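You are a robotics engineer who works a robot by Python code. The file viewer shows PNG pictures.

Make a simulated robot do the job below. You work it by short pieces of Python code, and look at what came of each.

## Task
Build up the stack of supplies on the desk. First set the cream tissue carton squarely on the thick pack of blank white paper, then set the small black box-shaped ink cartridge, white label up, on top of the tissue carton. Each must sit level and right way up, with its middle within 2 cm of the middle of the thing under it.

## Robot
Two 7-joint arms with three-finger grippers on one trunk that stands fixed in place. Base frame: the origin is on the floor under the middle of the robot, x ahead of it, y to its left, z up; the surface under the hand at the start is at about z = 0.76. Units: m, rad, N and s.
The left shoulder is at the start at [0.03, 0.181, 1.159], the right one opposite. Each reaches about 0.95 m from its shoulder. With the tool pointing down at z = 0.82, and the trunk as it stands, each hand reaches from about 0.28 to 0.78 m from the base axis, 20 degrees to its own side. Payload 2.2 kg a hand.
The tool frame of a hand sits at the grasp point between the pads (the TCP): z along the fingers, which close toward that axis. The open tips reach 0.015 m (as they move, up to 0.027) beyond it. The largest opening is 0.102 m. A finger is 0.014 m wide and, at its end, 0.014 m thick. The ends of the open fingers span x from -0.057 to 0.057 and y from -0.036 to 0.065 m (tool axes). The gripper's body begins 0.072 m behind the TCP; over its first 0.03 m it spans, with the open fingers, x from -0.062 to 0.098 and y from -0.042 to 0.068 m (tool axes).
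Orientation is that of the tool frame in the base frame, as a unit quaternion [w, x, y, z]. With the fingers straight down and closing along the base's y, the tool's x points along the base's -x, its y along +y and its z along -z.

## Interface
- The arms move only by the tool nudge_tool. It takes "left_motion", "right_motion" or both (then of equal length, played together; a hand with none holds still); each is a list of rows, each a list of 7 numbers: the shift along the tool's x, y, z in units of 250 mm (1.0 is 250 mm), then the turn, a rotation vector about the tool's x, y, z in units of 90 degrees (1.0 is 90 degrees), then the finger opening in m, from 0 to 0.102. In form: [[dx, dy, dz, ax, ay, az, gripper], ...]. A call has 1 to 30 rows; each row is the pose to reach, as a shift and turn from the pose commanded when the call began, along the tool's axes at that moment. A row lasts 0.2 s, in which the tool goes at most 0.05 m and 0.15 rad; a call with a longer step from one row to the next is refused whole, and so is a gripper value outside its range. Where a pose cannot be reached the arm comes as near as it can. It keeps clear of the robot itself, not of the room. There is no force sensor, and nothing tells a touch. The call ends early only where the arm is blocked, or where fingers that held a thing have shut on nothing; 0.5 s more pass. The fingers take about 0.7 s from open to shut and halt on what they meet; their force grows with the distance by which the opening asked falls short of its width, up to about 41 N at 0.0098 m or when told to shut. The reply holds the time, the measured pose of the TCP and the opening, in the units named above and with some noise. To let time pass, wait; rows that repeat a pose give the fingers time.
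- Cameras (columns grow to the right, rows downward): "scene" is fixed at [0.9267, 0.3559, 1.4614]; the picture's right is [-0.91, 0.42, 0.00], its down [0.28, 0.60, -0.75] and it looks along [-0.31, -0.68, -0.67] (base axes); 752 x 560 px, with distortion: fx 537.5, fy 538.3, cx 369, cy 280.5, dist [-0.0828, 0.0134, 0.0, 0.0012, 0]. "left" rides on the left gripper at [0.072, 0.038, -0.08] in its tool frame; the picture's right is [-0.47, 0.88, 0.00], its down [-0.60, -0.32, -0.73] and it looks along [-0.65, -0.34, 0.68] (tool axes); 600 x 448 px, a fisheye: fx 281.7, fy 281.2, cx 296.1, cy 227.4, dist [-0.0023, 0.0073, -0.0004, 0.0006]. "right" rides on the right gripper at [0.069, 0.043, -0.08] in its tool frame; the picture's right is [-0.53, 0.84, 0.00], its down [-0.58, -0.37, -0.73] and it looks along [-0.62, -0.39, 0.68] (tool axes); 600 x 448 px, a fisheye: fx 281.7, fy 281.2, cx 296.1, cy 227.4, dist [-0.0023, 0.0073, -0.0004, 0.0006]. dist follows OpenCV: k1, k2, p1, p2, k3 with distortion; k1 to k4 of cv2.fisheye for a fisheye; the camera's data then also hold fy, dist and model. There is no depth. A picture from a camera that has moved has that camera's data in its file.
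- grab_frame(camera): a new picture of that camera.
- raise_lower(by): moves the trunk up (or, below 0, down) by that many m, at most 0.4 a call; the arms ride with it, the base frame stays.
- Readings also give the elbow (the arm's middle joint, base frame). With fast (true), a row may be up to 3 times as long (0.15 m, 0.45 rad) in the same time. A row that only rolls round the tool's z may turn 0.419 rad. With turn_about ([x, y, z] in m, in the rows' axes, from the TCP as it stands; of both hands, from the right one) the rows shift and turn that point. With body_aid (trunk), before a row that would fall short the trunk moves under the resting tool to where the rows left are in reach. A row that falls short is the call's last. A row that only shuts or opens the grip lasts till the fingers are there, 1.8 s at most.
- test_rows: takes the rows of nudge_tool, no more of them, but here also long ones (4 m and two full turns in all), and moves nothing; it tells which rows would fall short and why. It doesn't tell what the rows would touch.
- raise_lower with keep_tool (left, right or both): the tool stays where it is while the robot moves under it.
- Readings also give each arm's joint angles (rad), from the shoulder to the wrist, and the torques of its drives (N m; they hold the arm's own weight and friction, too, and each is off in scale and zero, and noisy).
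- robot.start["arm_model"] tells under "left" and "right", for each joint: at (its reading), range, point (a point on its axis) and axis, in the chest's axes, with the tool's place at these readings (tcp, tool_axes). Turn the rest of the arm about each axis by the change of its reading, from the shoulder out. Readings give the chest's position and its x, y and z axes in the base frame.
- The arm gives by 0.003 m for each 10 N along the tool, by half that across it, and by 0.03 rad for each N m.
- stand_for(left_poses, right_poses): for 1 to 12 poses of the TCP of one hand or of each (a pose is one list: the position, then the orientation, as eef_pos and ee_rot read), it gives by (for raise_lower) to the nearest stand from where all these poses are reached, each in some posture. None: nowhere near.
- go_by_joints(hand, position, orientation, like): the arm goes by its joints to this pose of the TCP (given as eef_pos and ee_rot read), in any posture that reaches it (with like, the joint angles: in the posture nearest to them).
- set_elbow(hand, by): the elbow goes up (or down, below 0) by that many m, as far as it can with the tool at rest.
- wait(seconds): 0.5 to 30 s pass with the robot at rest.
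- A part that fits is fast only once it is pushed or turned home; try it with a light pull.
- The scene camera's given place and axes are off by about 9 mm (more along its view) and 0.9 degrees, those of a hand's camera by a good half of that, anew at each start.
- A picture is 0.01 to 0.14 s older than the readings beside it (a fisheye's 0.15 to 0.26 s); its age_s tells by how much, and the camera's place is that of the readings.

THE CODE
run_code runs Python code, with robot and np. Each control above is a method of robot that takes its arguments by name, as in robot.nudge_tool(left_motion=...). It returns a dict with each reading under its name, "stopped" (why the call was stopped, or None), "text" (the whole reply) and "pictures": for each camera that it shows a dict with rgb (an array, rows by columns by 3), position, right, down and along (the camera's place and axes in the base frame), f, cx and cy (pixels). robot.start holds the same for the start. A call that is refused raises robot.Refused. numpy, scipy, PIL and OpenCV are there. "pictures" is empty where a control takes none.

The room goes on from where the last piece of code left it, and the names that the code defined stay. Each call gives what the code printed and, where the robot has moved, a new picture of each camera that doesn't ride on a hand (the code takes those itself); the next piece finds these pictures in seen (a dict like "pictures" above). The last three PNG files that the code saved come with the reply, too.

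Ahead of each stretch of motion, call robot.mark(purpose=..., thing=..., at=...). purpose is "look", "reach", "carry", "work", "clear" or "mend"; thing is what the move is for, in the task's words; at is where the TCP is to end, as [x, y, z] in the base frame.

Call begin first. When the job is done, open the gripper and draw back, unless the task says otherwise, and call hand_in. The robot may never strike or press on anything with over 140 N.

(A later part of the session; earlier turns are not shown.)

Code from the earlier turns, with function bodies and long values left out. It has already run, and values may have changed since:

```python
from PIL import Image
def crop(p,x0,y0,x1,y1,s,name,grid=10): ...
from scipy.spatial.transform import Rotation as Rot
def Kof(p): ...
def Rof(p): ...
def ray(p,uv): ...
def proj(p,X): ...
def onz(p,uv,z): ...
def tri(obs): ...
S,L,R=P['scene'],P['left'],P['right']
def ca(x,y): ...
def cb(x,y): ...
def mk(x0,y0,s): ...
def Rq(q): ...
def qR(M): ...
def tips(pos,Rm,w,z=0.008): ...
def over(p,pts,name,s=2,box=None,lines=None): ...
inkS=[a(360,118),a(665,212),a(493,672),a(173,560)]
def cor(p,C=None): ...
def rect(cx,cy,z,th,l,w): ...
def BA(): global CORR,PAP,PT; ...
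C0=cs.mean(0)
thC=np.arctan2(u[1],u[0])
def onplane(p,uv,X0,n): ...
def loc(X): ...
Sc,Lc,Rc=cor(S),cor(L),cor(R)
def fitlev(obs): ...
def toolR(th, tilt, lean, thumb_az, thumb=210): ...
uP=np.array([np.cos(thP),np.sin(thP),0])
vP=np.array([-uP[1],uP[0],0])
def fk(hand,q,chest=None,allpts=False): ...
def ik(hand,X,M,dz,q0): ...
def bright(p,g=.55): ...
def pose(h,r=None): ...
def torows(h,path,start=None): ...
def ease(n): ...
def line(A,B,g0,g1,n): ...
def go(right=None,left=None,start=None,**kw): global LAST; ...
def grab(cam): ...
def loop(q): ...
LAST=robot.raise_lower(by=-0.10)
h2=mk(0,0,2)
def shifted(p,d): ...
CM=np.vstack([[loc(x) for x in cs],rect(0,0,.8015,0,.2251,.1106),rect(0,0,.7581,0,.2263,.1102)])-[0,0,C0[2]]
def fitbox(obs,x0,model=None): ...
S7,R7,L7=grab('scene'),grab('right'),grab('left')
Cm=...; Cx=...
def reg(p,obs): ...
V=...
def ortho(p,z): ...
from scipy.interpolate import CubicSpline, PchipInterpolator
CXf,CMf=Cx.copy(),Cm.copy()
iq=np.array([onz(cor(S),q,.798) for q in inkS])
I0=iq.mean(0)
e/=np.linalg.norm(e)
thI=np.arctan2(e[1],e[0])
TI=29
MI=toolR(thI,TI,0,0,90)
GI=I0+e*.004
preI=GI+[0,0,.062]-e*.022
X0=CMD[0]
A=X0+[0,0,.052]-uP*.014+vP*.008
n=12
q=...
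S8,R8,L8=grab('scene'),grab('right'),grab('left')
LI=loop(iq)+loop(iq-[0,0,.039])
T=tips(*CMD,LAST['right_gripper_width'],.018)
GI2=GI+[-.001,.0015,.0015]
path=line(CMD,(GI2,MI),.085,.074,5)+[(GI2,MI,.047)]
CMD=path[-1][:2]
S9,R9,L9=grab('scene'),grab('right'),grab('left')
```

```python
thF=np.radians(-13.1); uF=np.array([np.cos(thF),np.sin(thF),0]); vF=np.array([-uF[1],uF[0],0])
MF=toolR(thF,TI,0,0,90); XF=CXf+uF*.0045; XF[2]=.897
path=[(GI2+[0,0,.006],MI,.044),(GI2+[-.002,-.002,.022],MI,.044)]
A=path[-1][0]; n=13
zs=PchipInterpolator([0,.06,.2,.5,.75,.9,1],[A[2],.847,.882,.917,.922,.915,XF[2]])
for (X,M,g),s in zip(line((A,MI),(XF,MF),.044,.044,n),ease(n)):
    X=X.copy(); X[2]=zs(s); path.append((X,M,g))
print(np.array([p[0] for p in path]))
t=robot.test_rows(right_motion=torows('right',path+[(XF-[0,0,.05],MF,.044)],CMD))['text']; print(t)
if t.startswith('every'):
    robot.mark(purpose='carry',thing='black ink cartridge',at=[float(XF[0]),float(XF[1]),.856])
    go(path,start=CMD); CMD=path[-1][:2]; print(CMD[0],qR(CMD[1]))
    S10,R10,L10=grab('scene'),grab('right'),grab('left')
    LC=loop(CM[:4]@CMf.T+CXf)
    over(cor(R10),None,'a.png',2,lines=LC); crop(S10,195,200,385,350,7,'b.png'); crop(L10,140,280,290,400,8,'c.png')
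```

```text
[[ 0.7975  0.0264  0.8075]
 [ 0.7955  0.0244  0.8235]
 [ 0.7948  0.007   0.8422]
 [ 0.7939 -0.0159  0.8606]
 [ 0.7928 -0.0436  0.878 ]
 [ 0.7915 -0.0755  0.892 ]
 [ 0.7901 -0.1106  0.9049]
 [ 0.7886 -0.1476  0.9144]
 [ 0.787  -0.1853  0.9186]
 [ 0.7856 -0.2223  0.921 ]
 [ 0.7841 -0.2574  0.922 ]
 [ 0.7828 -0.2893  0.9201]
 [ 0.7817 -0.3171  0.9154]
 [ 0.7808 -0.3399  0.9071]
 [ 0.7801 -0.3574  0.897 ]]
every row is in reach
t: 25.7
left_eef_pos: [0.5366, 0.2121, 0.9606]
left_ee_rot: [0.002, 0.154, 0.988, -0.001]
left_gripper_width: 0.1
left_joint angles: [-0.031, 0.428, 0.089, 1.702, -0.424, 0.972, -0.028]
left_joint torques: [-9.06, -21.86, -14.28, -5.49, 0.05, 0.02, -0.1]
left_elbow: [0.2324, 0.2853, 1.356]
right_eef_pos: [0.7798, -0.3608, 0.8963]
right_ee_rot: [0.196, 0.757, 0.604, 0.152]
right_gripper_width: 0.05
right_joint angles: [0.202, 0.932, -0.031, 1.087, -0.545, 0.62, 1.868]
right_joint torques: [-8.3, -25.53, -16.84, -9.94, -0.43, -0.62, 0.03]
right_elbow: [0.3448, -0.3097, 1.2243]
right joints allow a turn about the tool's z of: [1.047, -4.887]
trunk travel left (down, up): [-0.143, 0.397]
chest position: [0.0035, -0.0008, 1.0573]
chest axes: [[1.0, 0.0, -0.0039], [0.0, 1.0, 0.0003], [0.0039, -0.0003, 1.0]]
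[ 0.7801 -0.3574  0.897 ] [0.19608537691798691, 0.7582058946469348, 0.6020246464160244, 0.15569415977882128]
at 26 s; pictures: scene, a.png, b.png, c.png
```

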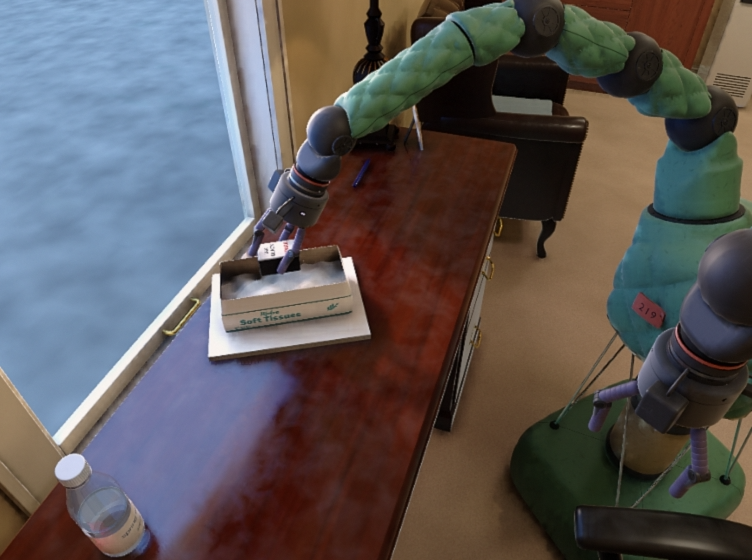

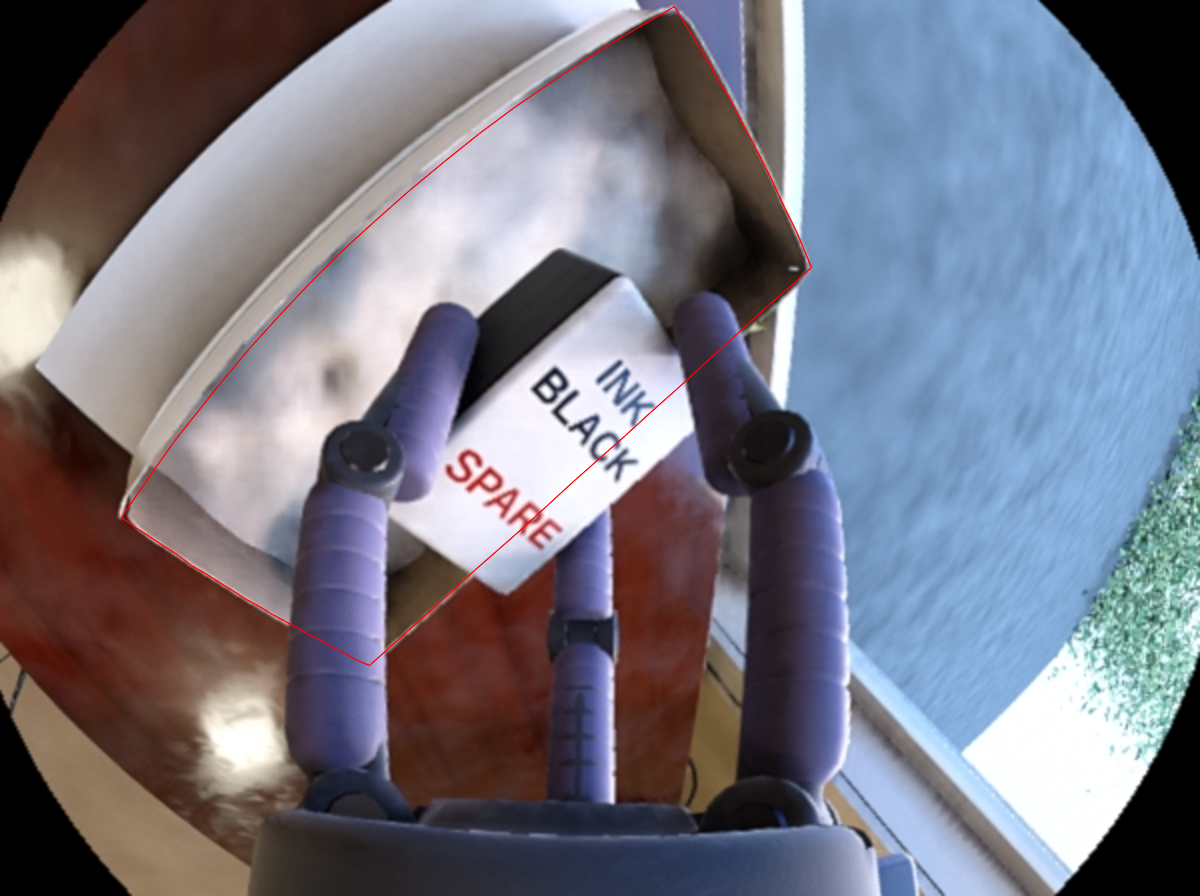

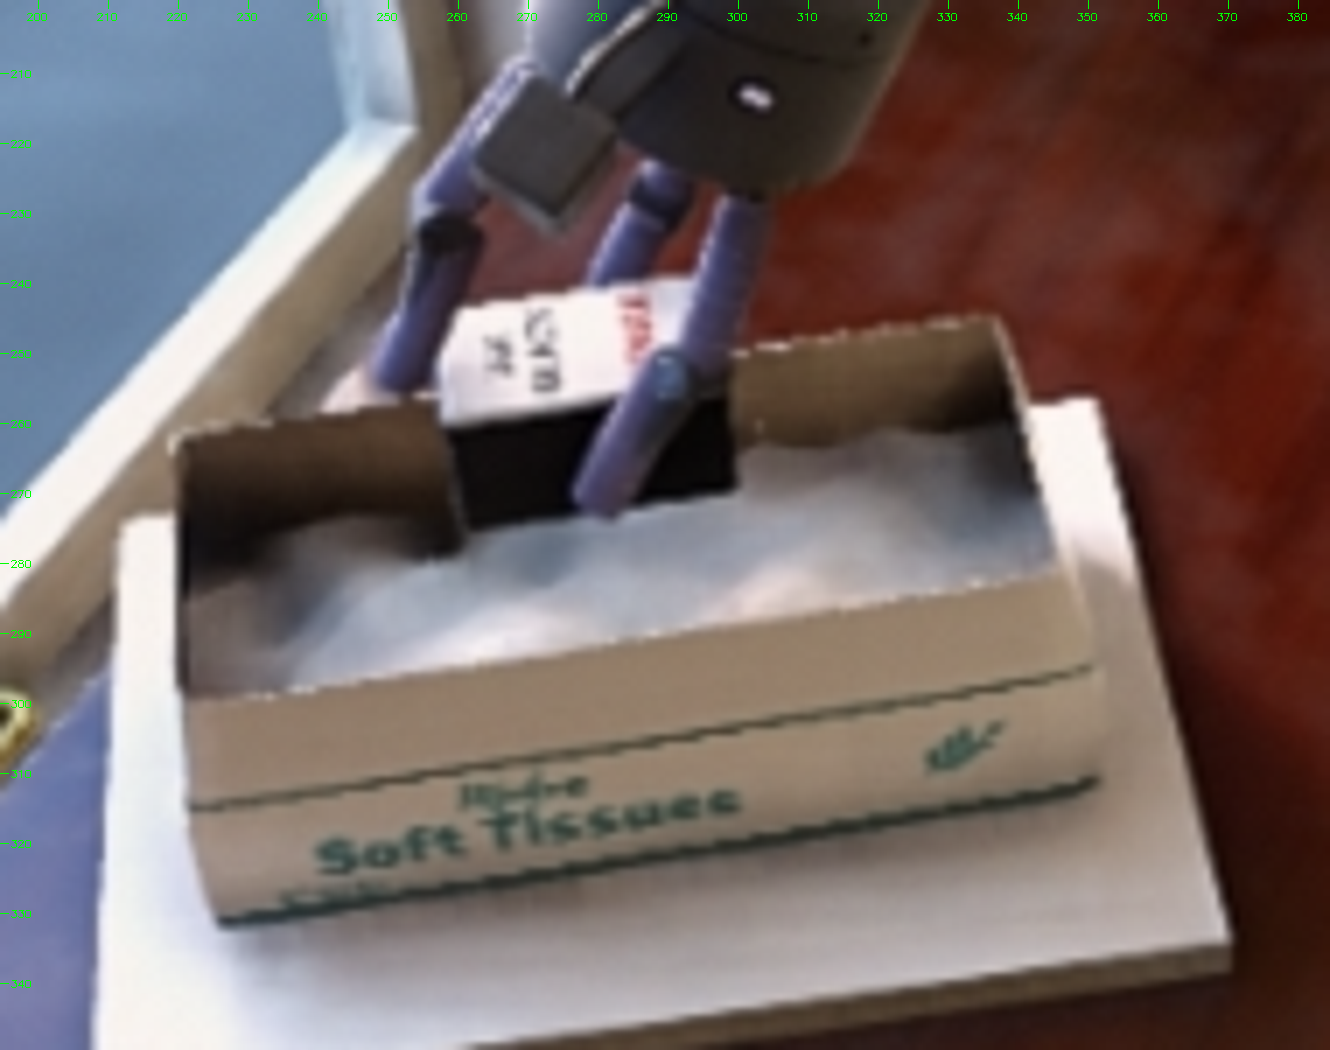

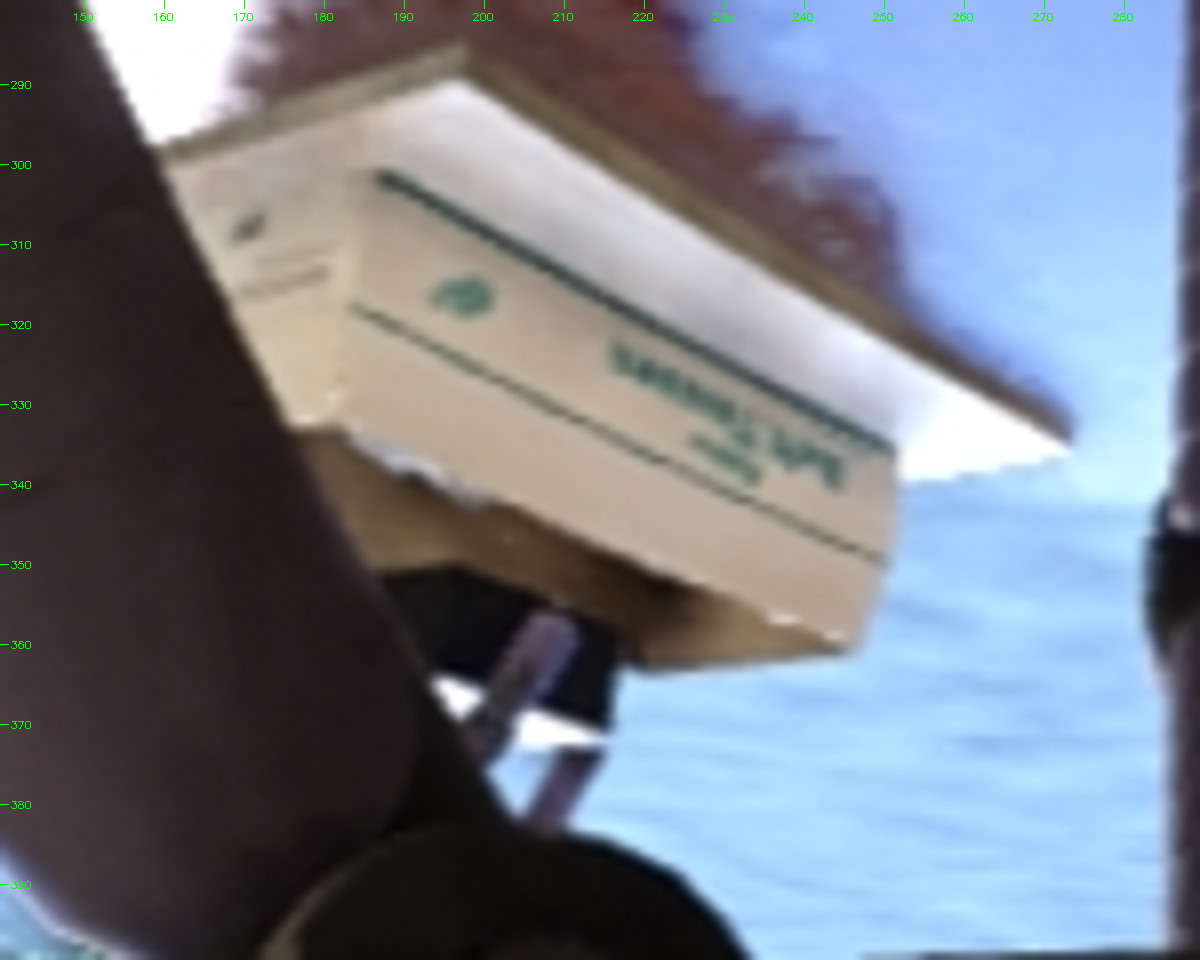

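```python
a=mk(195,200,7); c=mk(140,280,8); p=cor(S10); r=cor(R10); l=cor(L10)
def locF(X): return np.array([(X-CXf)@uF,(X-CXf)@vF,X[2]])
for k,o in {'top far+y':[(p,a(446,428)),(r,h2(622,272)),(l,c(610,737))],'bot far+y':[(p,a(467,533)),(r,h2(560,246))],'top near-y':[(r,h2(505,599)),(p,a(700,277))],'bot near+y':[(p,a(737,490)),(l,c(458,564))],'top far-y':[(p,a(446,308)),(l,c(527,750))]}.items():
    X,er=tri(o); print(k,locF(X),er)
# tissue features, earlier view moved with the carton
Dm=Rot.from_euler('z',thF-thC).as_matrix()
def moved(p):
    q=dict(p); q['position']=CXf+Dm@(p['position']-C0)
    for k in ['right','down','along']: q[k]=Dm@p[k]
    return q
X,er=tri([(r,h2(335,380)),(moved(V[2]),h2(795,30)),(cor(R7),h2(780,8))]); print('dimple',locF(X),er)
X,er=tri([(r,h2(335,380)),(moved(Rc),cb(605,530))]); print('dimple',locF(X),er)
X,er=tri([(moved(V[1]),h2(700,162)),(moved(V[2]),h2(805,207)),(moved(V[0]),h2(668,40))]); print('dimple2',locF(X),er)
```

```text
top far+y [0.0349 0.0159 0.8886] [0.0006, 0.0006, 0.0012]
bot far+y [0.0351 0.0167 0.8553] [0.0002, 0.0002]
top near-y [-0.031  -0.022   0.8945] [0.0009, 0.0009]
bot near+y [-0.0317  0.0141  0.854 ] [0.0001, 0.0001]
top far-y [ 0.0329 -0.0229  0.8929] [0.0014, 0.0014]
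dimple [-0.0432  0.0163  0.7995] [0.0005, 0.0001, 0.0004]
dimple [-0.0422  0.0185  0.8046] [0.0013, 0.0013]
dimple2 [ 0.0111 -0.004   0.8023] [0.0051, 0.0098, 0.0055]
at 26 s; pictures: none, as the robot has not moved
```

```python
XD=CMD[0]-uF*.0015+vF*.003-[0,0,.043]
robot.mark(purpose='carry',thing='black ink cartridge',at=[float(x) for x in XD])
path=[(CMD[0]+(XD-CMD[0])*s,MF,.044) for s in [.15,.42,.68,.86,.96,1]]
go(path,start=CMD); CMD=path[-1][:2]; print(CMD[0],qR(CMD[1]))
S11,R11,L11=grab('scene'),grab('right'),grab('left')
over(cor(R11),None,'a.png',2,lines=LC); crop(S11,195,200,385,350,7,'b.png')
```

```text
t: 28.0
left_eef_pos: [0.5366, 0.212, 0.9605]
left_ee_rot: [0.002, 0.154, 0.988, -0.001]
left_gripper_width: 0.1
left_joint angles: [-0.031, 0.428, 0.089, 1.702, -0.424, 0.972, -0.028]
left_joint torques: [-8.55, -21.96, -14.41, -5.89, 0.07, 0.06, 0.0]
left_elbow: [0.2324, 0.2853, 1.356]
right_eef_pos: [0.7793, -0.3572, 0.8532]
right_ee_rot: [0.196, 0.757, 0.604, 0.152]
right_gripper_width: 0.05
right_joint angles: [0.218, 0.97, 0.005, 1.086, -0.593, 0.55, 1.915]
right_joint torques: [-9.54, -25.71, -17.12, -10.03, -0.28, -0.73, 0.06]
right_elbow: [0.3529, -0.3104, 1.2039]
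right joints allow a turn about the tool's z of: [1.047, -4.887]
trunk travel left (down, up): [-0.143, 0.397]
chest position: [0.0035, -0.0009, 1.0573]
chest axes: [[1.0, 0.0, -0.0039], [0.0, 1.0, 0.0004], [0.0039, -0.0004, 1.0]]
[ 0.7793 -0.3541  0.854 ] [0.1960853769179869, 0.7582058946469347, 0.6020246464160244, 0.15569415977882126]
at 28 s; pictures: scene, a.png, b.png
```

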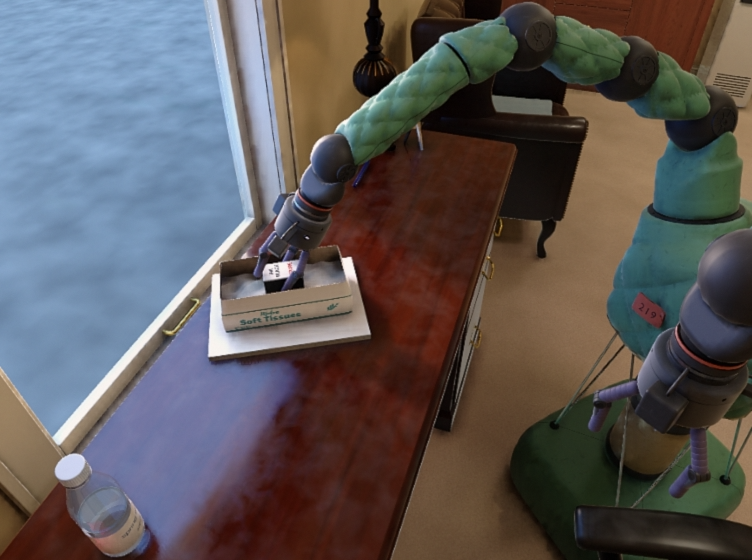

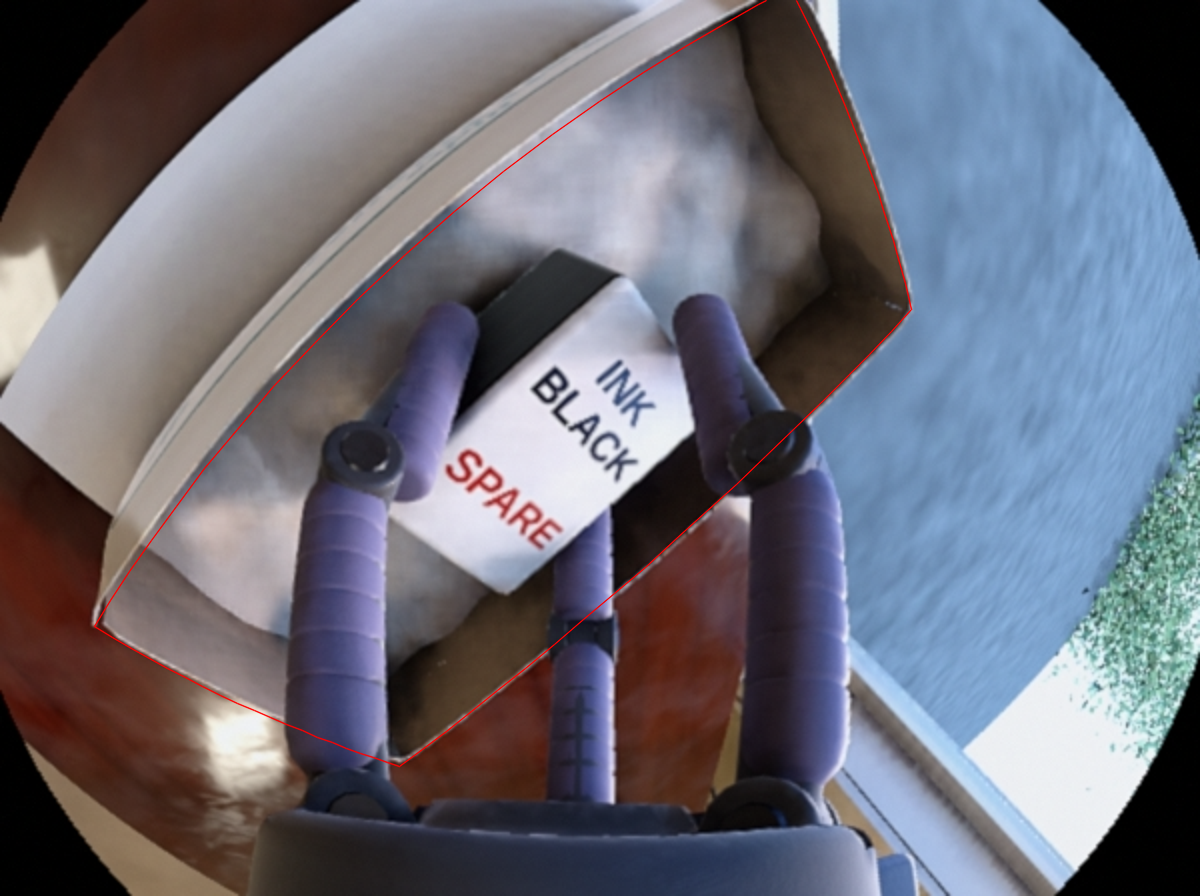

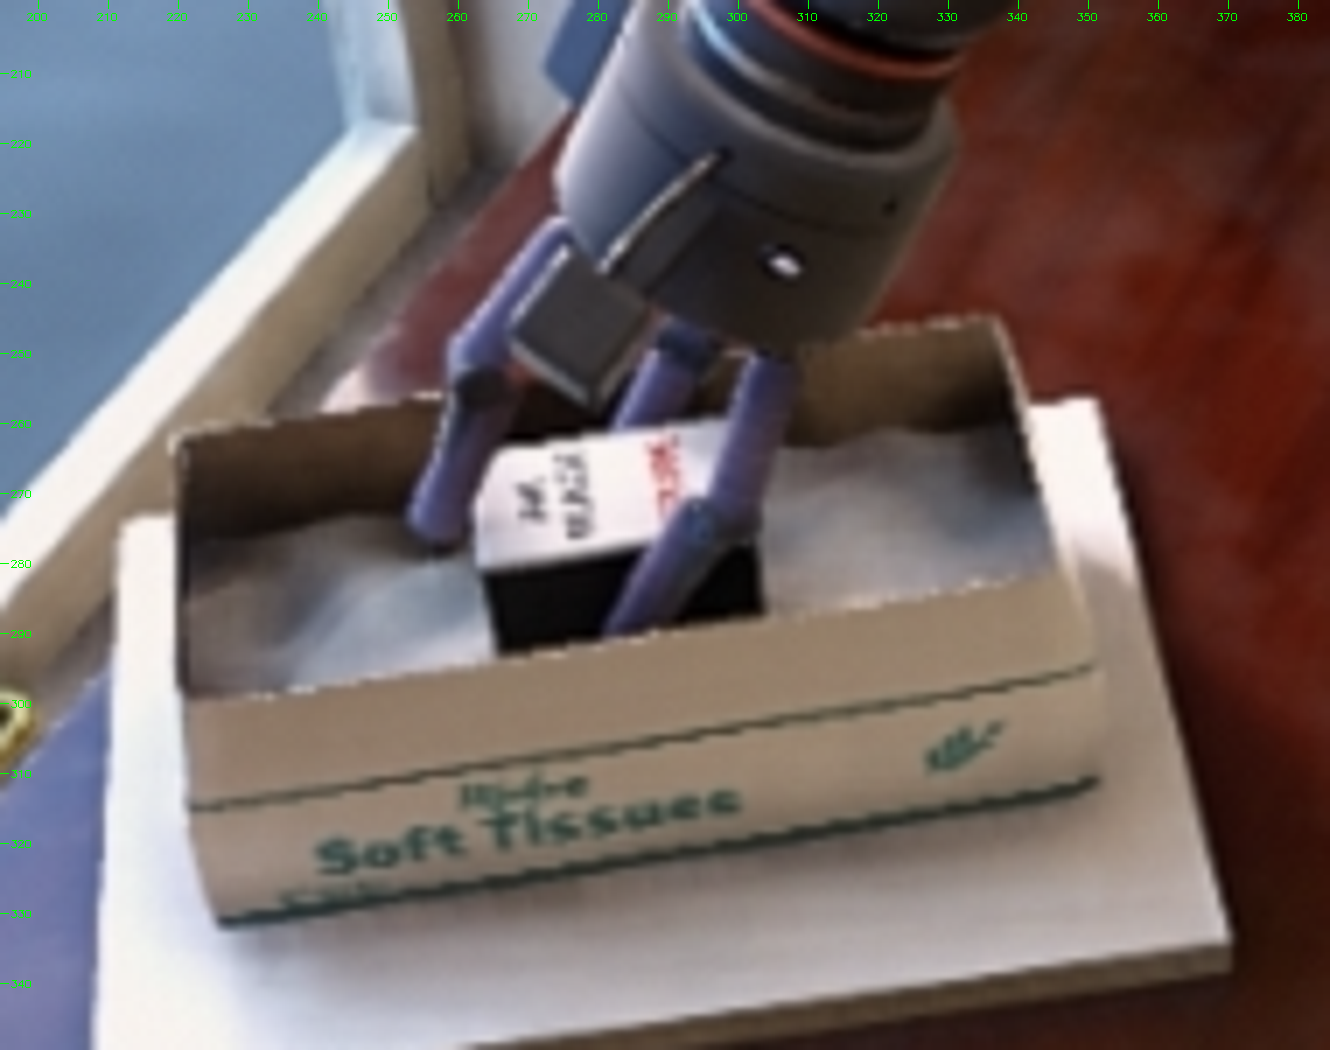

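```python
XD=CMD[0]-[0,0,.0035]
robot.mark(purpose='carry',thing='black ink cartridge',at=[float(x) for x in XD])
go([(XD,MF,.044)],start=CMD); CMD=(XD,MF); print(CMD[0])
S12,R12=grab('scene'),grab('right')
over(cor(R12),None,'a.png',2,lines=LC)
```

```text
t: 28.6
left_eef_pos: [0.5367, 0.212, 0.9605]
left_ee_rot: [0.002, 0.154, 0.988, -0.001]
left_gripper_width: 0.1
left_joint angles: [-0.031, 0.428, 0.089, 1.702, -0.424, 0.972, -0.028]
left_joint torques: [-8.93, -22.31, -14.7, -5.82, 0.06, 0.09, -0.06]
left_elbow: [0.2324, 0.2853, 1.356]
right_eef_pos: [0.7788, -0.3552, 0.8485]
right_ee_rot: [0.196, 0.757, 0.604, 0.152]
right_gripper_width: 0.05
right_joint angles: [0.22, 0.974, 0.009, 1.086, -0.599, 0.545, 1.922]
right_joint torques: [-8.24, -25.87, -17.29, -9.77, -0.46, -0.83, 0.01]
right_elbow: [0.3543, -0.3103, 1.2004]
right joints allow a turn about the tool's z of: [1.047, -4.887]
trunk travel left (down, up): [-0.143, 0.397]
chest position: [0.0036, -0.0009, 1.0573]
chest axes: [[1.0, 0.0, -0.004], [0.0, 1.0, 0.0004], [0.004, -0.0004, 1.0]]
[ 0.7793 -0.3541  0.8505]
at 29 s; pictures: scene, a.png
```

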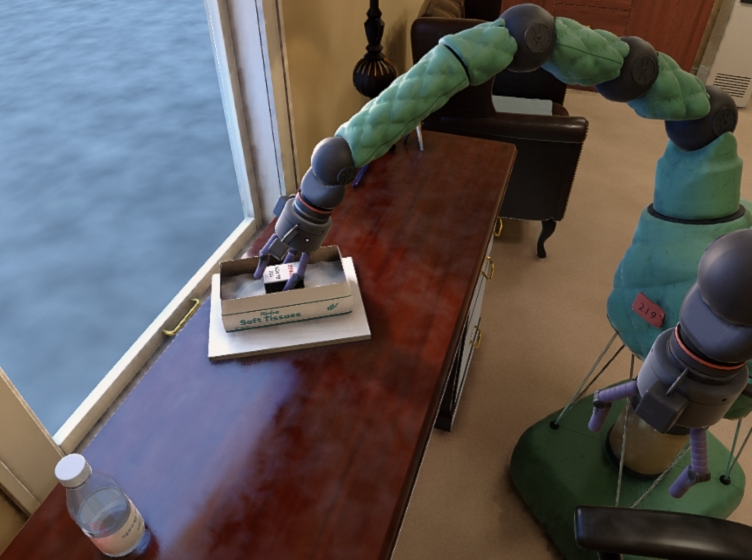

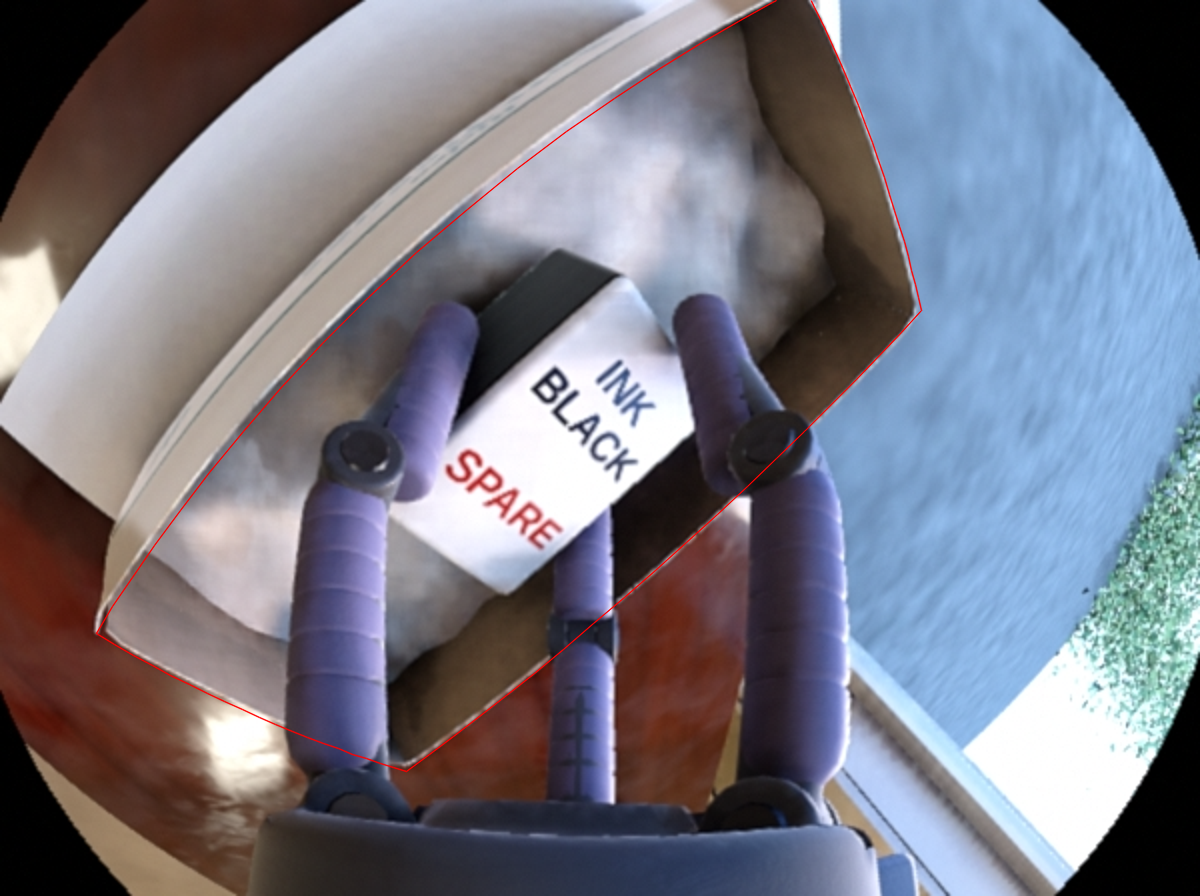

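```python
XD=CMD[0]-[0,0,.0035]
robot.mark(purpose='carry',thing='black ink cartridge',at=[float(x) for x in XD])
go([(XD,MF,.044)],start=CMD); CMD=(XD,MF); print(CMD[0])
S13,R13=grab('scene'),grab('right')
over(cor(R13),None,'a.png',2,lines=LC)
```

```text
t: 29.3
left_eef_pos: [0.5367, 0.212, 0.9605]
left_ee_rot: [0.002, 0.154, 0.988, -0.001]
left_gripper_width: 0.1
left_joint angles: [-0.031, 0.428, 0.089, 1.702, -0.424, 0.972, -0.028]
left_joint torques: [-7.95, -21.94, -14.39, -5.59, -0.07, 0.01, -0.05]
left_elbow: [0.2324, 0.2853, 1.356]
right_eef_pos: [0.7804, -0.3561, 0.8448]
right_ee_rot: [0.196, 0.757, 0.604, 0.152]
right_gripper_width: 0.05
right_joint angles: [0.22, 0.979, 0.01, 1.082, -0.6, 0.541, 1.923]
right_joint torques: [-8.21, -25.69, -16.19, -8.86, -0.45, -0.84, 0.05]
right_elbow: [0.3537, -0.3092, 1.2011]
right joints allow a turn about the tool's z of: [1.047, -4.887]
trunk travel left (down, up): [-0.143, 0.397]
chest position: [0.0036, -0.0009, 1.0573]
chest axes: [[1.0, 0.0, -0.0039], [0.0, 1.0, 0.0004], [0.0039, -0.0004, 1.0]]
[ 0.7793 -0.3541  0.847 ]
at 29 s; pictures: scene, a.png
```

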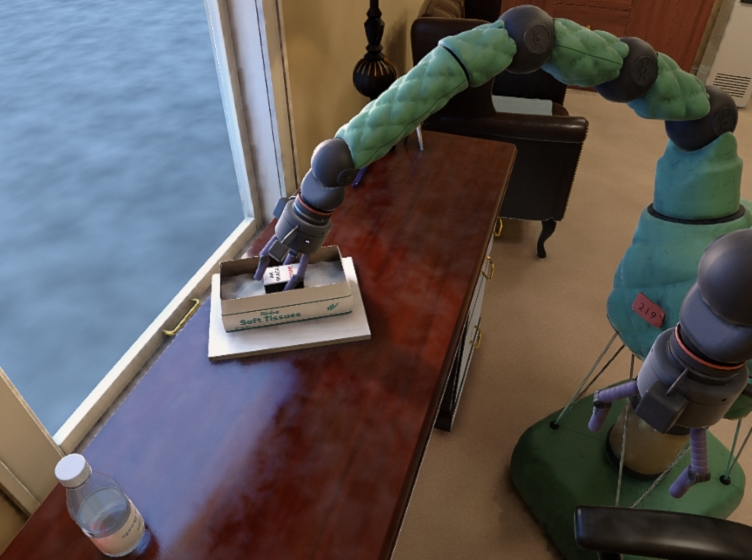

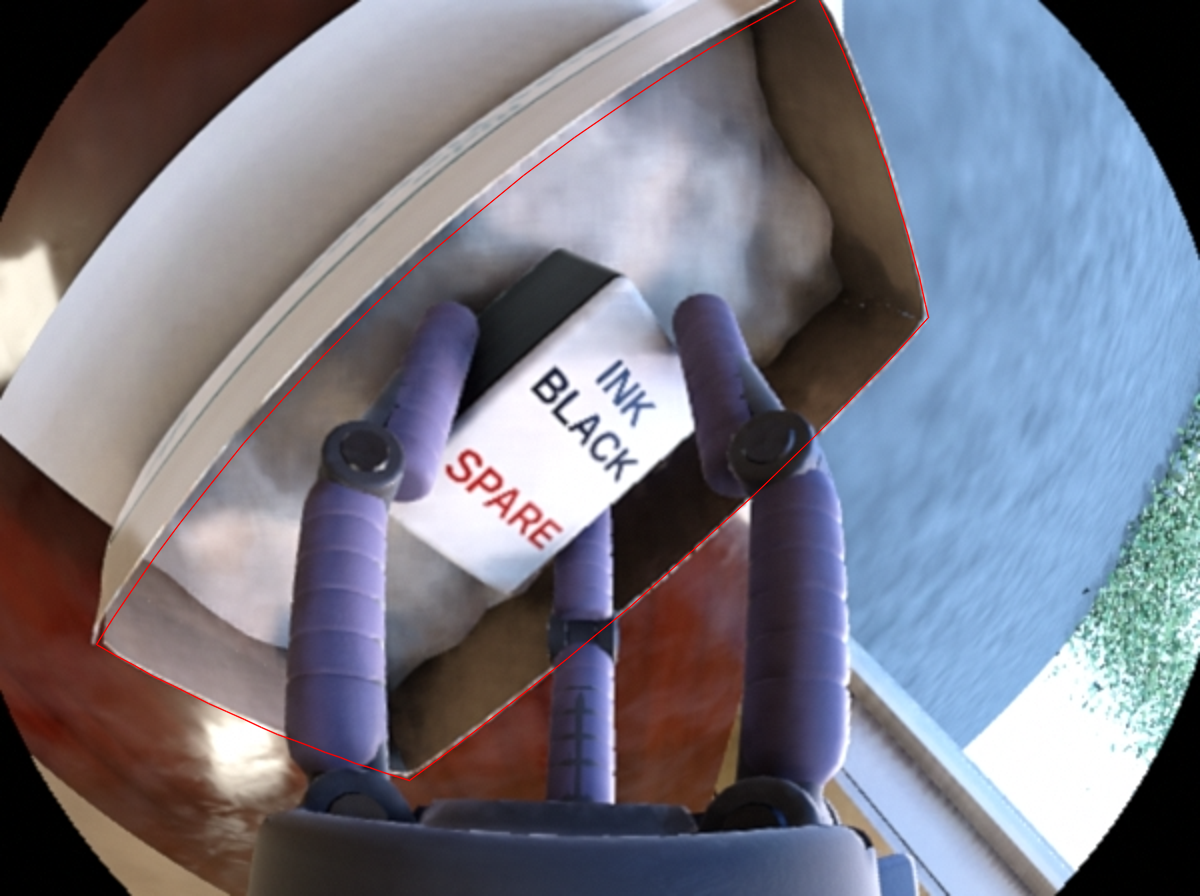

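```python
XD=CMD[0]-[0,0,.003]
robot.mark(purpose='carry',thing='black ink cartridge',at=[float(x) for x in XD])
go([(XD,MF,.044)],start=CMD); CMD=(XD,MF); print(CMD[0])
S14,R14=grab('scene'),grab('right')
over(cor(R14),None,'a.png',2,lines=LC)
```

```text
t: 29.8
left_eef_pos: [0.5366, 0.212, 0.9605]
left_ee_rot: [0.002, 0.154, 0.988, -0.001]
left_gripper_width: 0.1
left_joint angles: [-0.031, 0.428, 0.089, 1.702, -0.424, 0.972, -0.028]
left_joint torques: [-8.36, -22.51, -14.66, -5.24, 0.1, 0.05, -0.01]
left_elbow: [0.2324, 0.2853, 1.356]
right_eef_pos: [0.7785, -0.3557, 0.843]
right_ee_rot: [0.196, 0.757, 0.604, 0.152]
right_gripper_width: 0.05
right_joint angles: [0.222, 0.979, 0.014, 1.084, -0.604, 0.536, 1.927]
right_joint torques: [-8.08, -25.6, -17.04, -9.09, -0.42, -0.79, 0.01]
right_elbow: [0.3521, -0.311, 1.1973]
right joints allow a turn about the tool's z of: [1.047, -4.887]
trunk travel left (down, up): [-0.143, 0.397]
chest position: [0.0035, -0.0009, 1.0573]
chest axes: [[1.0, 0.0, -0.0039], [0.0, 1.0, 0.0004], [0.0039, -0.0004, 1.0]]
[ 0.7793 -0.3541  0.844 ]
at 30 s; pictures: scene, a.png
```

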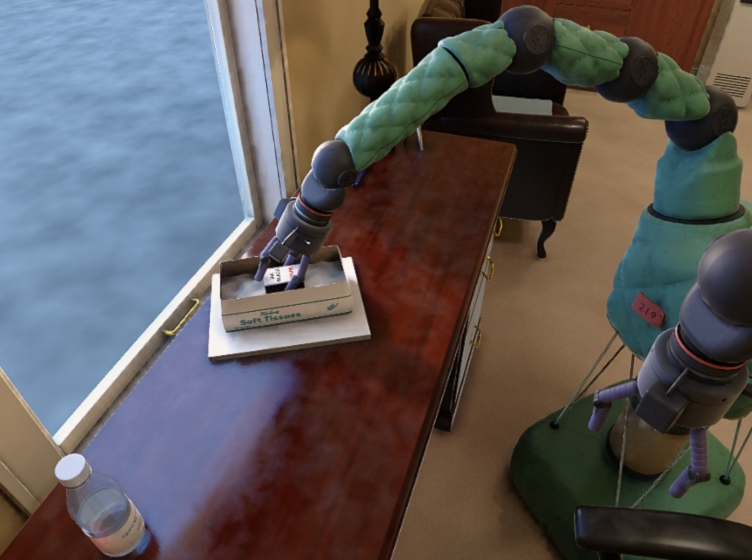

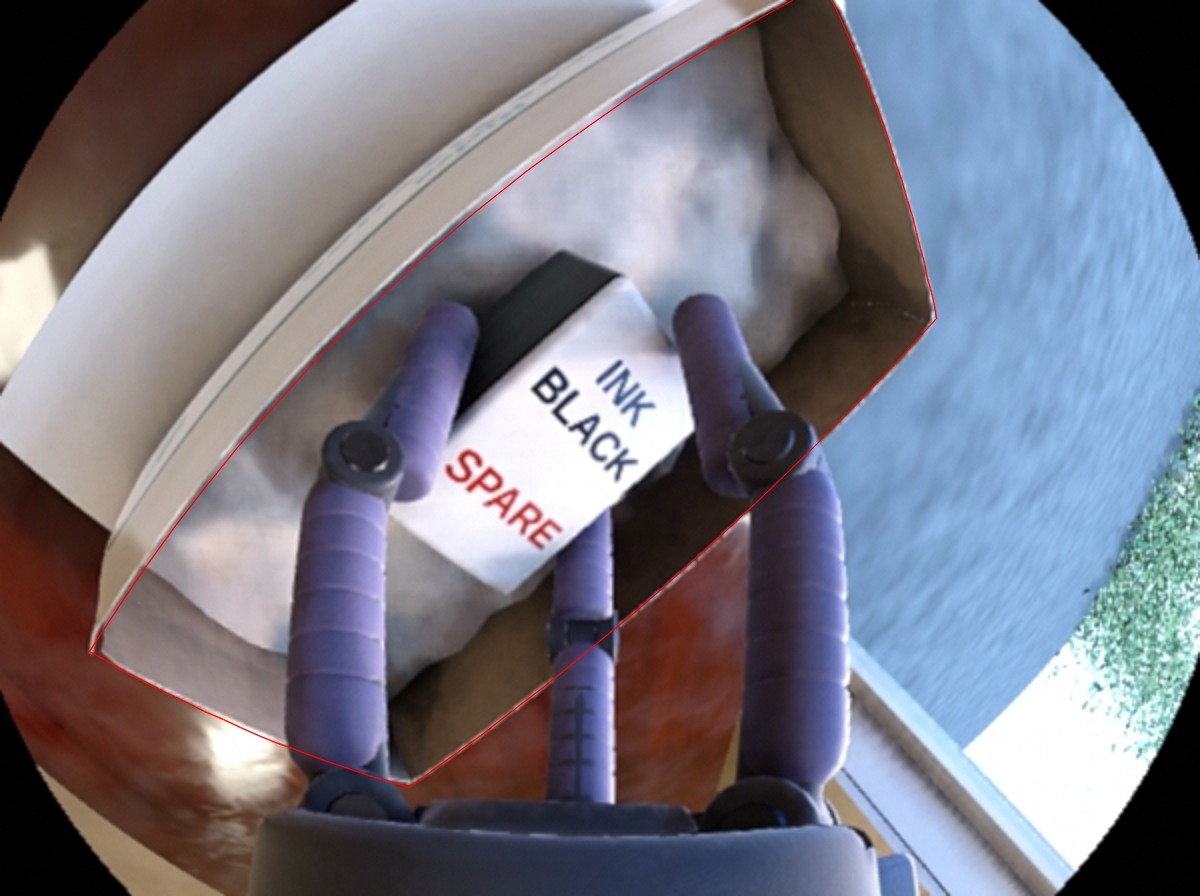

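```python
ims=[np.array(Image.fromarray(bright(p,.6)['rgb']).crop((200,110,320,200)).resize((720,540),Image.BICUBIC)) for p in [R10,R12,R13,R14]]
Image.fromarray(np.vstack([np.hstack(ims[:2]),np.hstack(ims[2:])])).save('a.png')
```

```text
at 30 s; pictures: a.png
```

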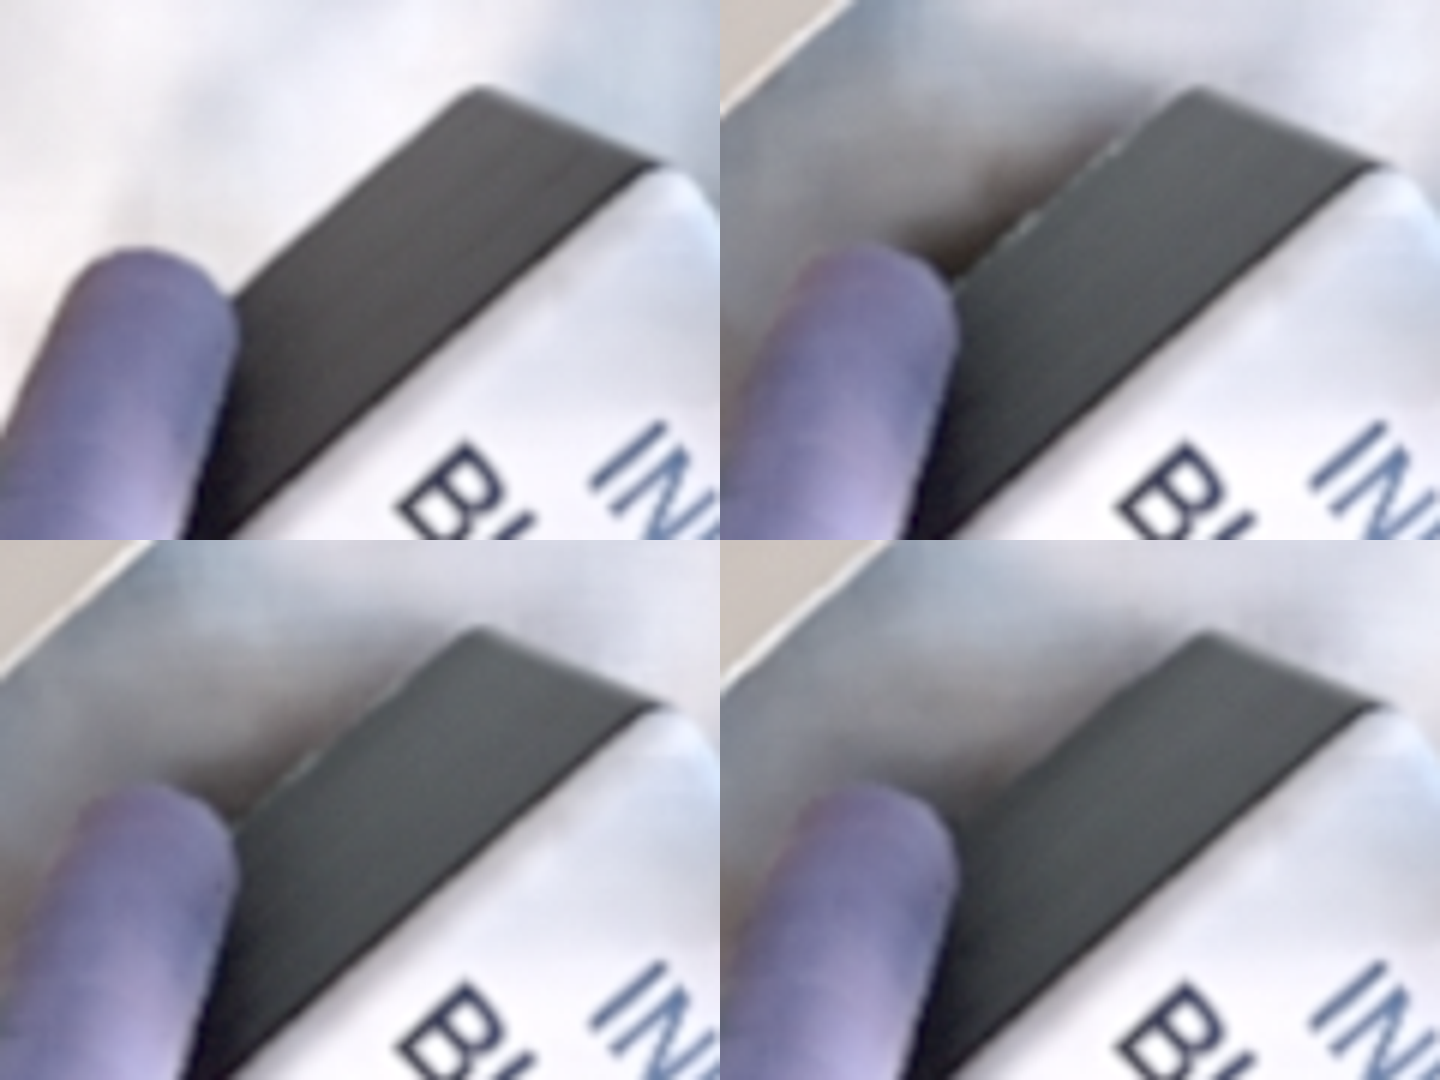

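```python
XD=CMD[0]-[0,0,.006]
robot.mark(purpose='carry',thing='black ink cartridge',at=[float(x) for x in XD])
go([(XD+[0,0,.003],MF,.044),(XD,MF,.044)],start=CMD); CMD=(XD,MF); print(CMD[0])
S15,R15=grab('scene'),grab('right')
over(cor(R15),None,'a.png',2,lines=LC)
```

```text
t: 30.8
left_eef_pos: [0.5366, 0.212, 0.9606]
left_ee_rot: [0.002, 0.154, 0.988, -0.001]
left_gripper_width: 0.1
left_joint angles: [-0.031, 0.428, 0.089, 1.702, -0.424, 0.972, -0.028]
left_joint torques: [-8.49, -21.79, -14.66, -5.76, 0.04, 0.07, -0.04]
left_elbow: [0.2324, 0.2853, 1.356]
right_eef_pos: [0.7788, -0.3556, 0.8367]
right_ee_rot: [0.196, 0.757, 0.604, 0.152]
right_gripper_width: 0.05
right_joint angles: [0.225, 0.988, 0.017, 1.079, -0.609, 0.529, 1.93]
right_joint torques: [-8.51, -26.68, -16.82, -9.27, -0.56, -0.85, 0.2]
right_elbow: [0.3541, -0.3095, 1.193]
right joints allow a turn about the tool's z of: [1.047, -4.887]
trunk travel left (down, up): [-0.143, 0.397]
chest position: [0.0035, -0.0009, 1.0573]
chest axes: [[1.0, 0.0, -0.0039], [0.0, 1.0, 0.0004], [0.0039, -0.0004, 1.0]]
[ 0.7793 -0.3541  0.838 ]
at 31 s; pictures: scene, a.png
```

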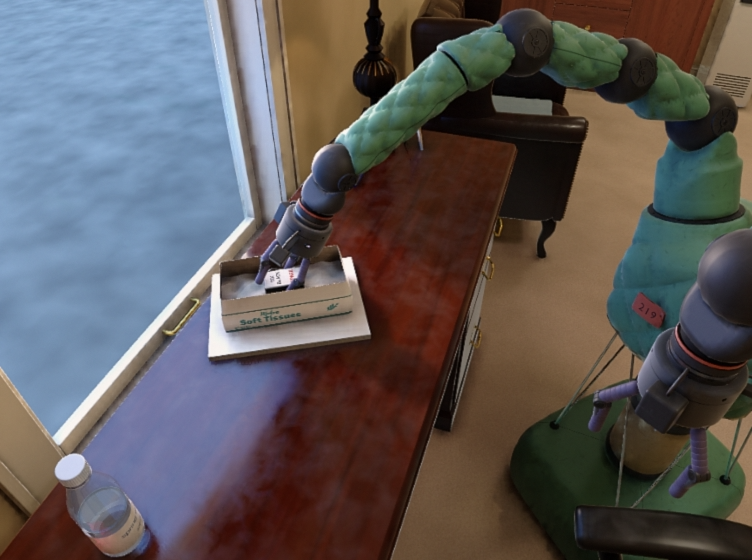

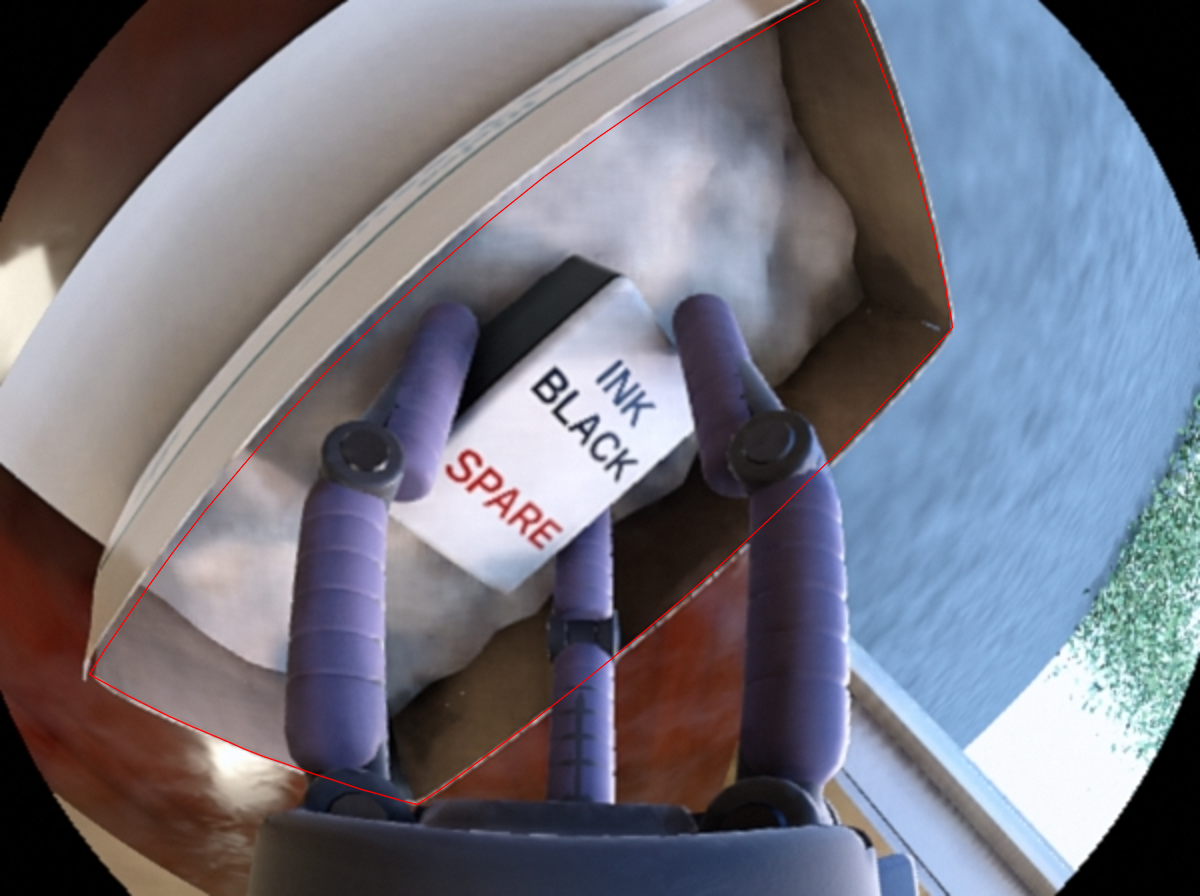

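```python
XD=CMD[0]-[0,0,.012]
robot.mark(purpose='carry',thing='black ink cartridge',at=[float(x) for x in XD])
go([(XD+[0,0,.007],MF,.044),(XD+[0,0,.003],MF,.044),(XD,MF,.044)],start=CMD); CMD=(XD,MF); print(CMD[0])
S16,R16=grab('scene'),grab('right')
over(cor(R16),None,'a.png',2,lines=LC); crop(S16,195,200,385,350,7,'b.png')
```

```text
t: 31.8
left_eef_pos: [0.5367, 0.212, 0.9605]
left_ee_rot: [0.002, 0.154, 0.988, -0.001]
left_gripper_width: 0.1
left_joint angles: [-0.031, 0.428, 0.089, 1.702, -0.424, 0.972, -0.028]
left_joint torques: [-8.16, -22.11, -14.16, -5.51, 0.03, 0.07, -0.1]
left_elbow: [0.2324, 0.2853, 1.356]
right_eef_pos: [0.7795, -0.3556, 0.8247]
right_ee_rot: [0.196, 0.757, 0.604, 0.152]
right_gripper_width: 0.05
right_joint angles: [0.23, 1.005, 0.024, 1.07, -0.621, 0.513, 1.941]
right_joint torques: [-8.21, -26.4, -16.81, -9.94, -0.49, -0.81, 0.04]
right_elbow: [0.3575, -0.3083, 1.1864]
right joints allow a turn about the tool's z of: [1.047, -4.887]
trunk travel left (down, up): [-0.143, 0.397]
chest position: [0.0036, -0.0009, 1.0573]
chest axes: [[1.0, 0.0, -0.004], [0.0, 1.0, 0.0004], [0.004, -0.0004, 1.0]]
[ 0.7793 -0.3541  0.826 ]
at 32 s; pictures: scene, a.png, b.png
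```

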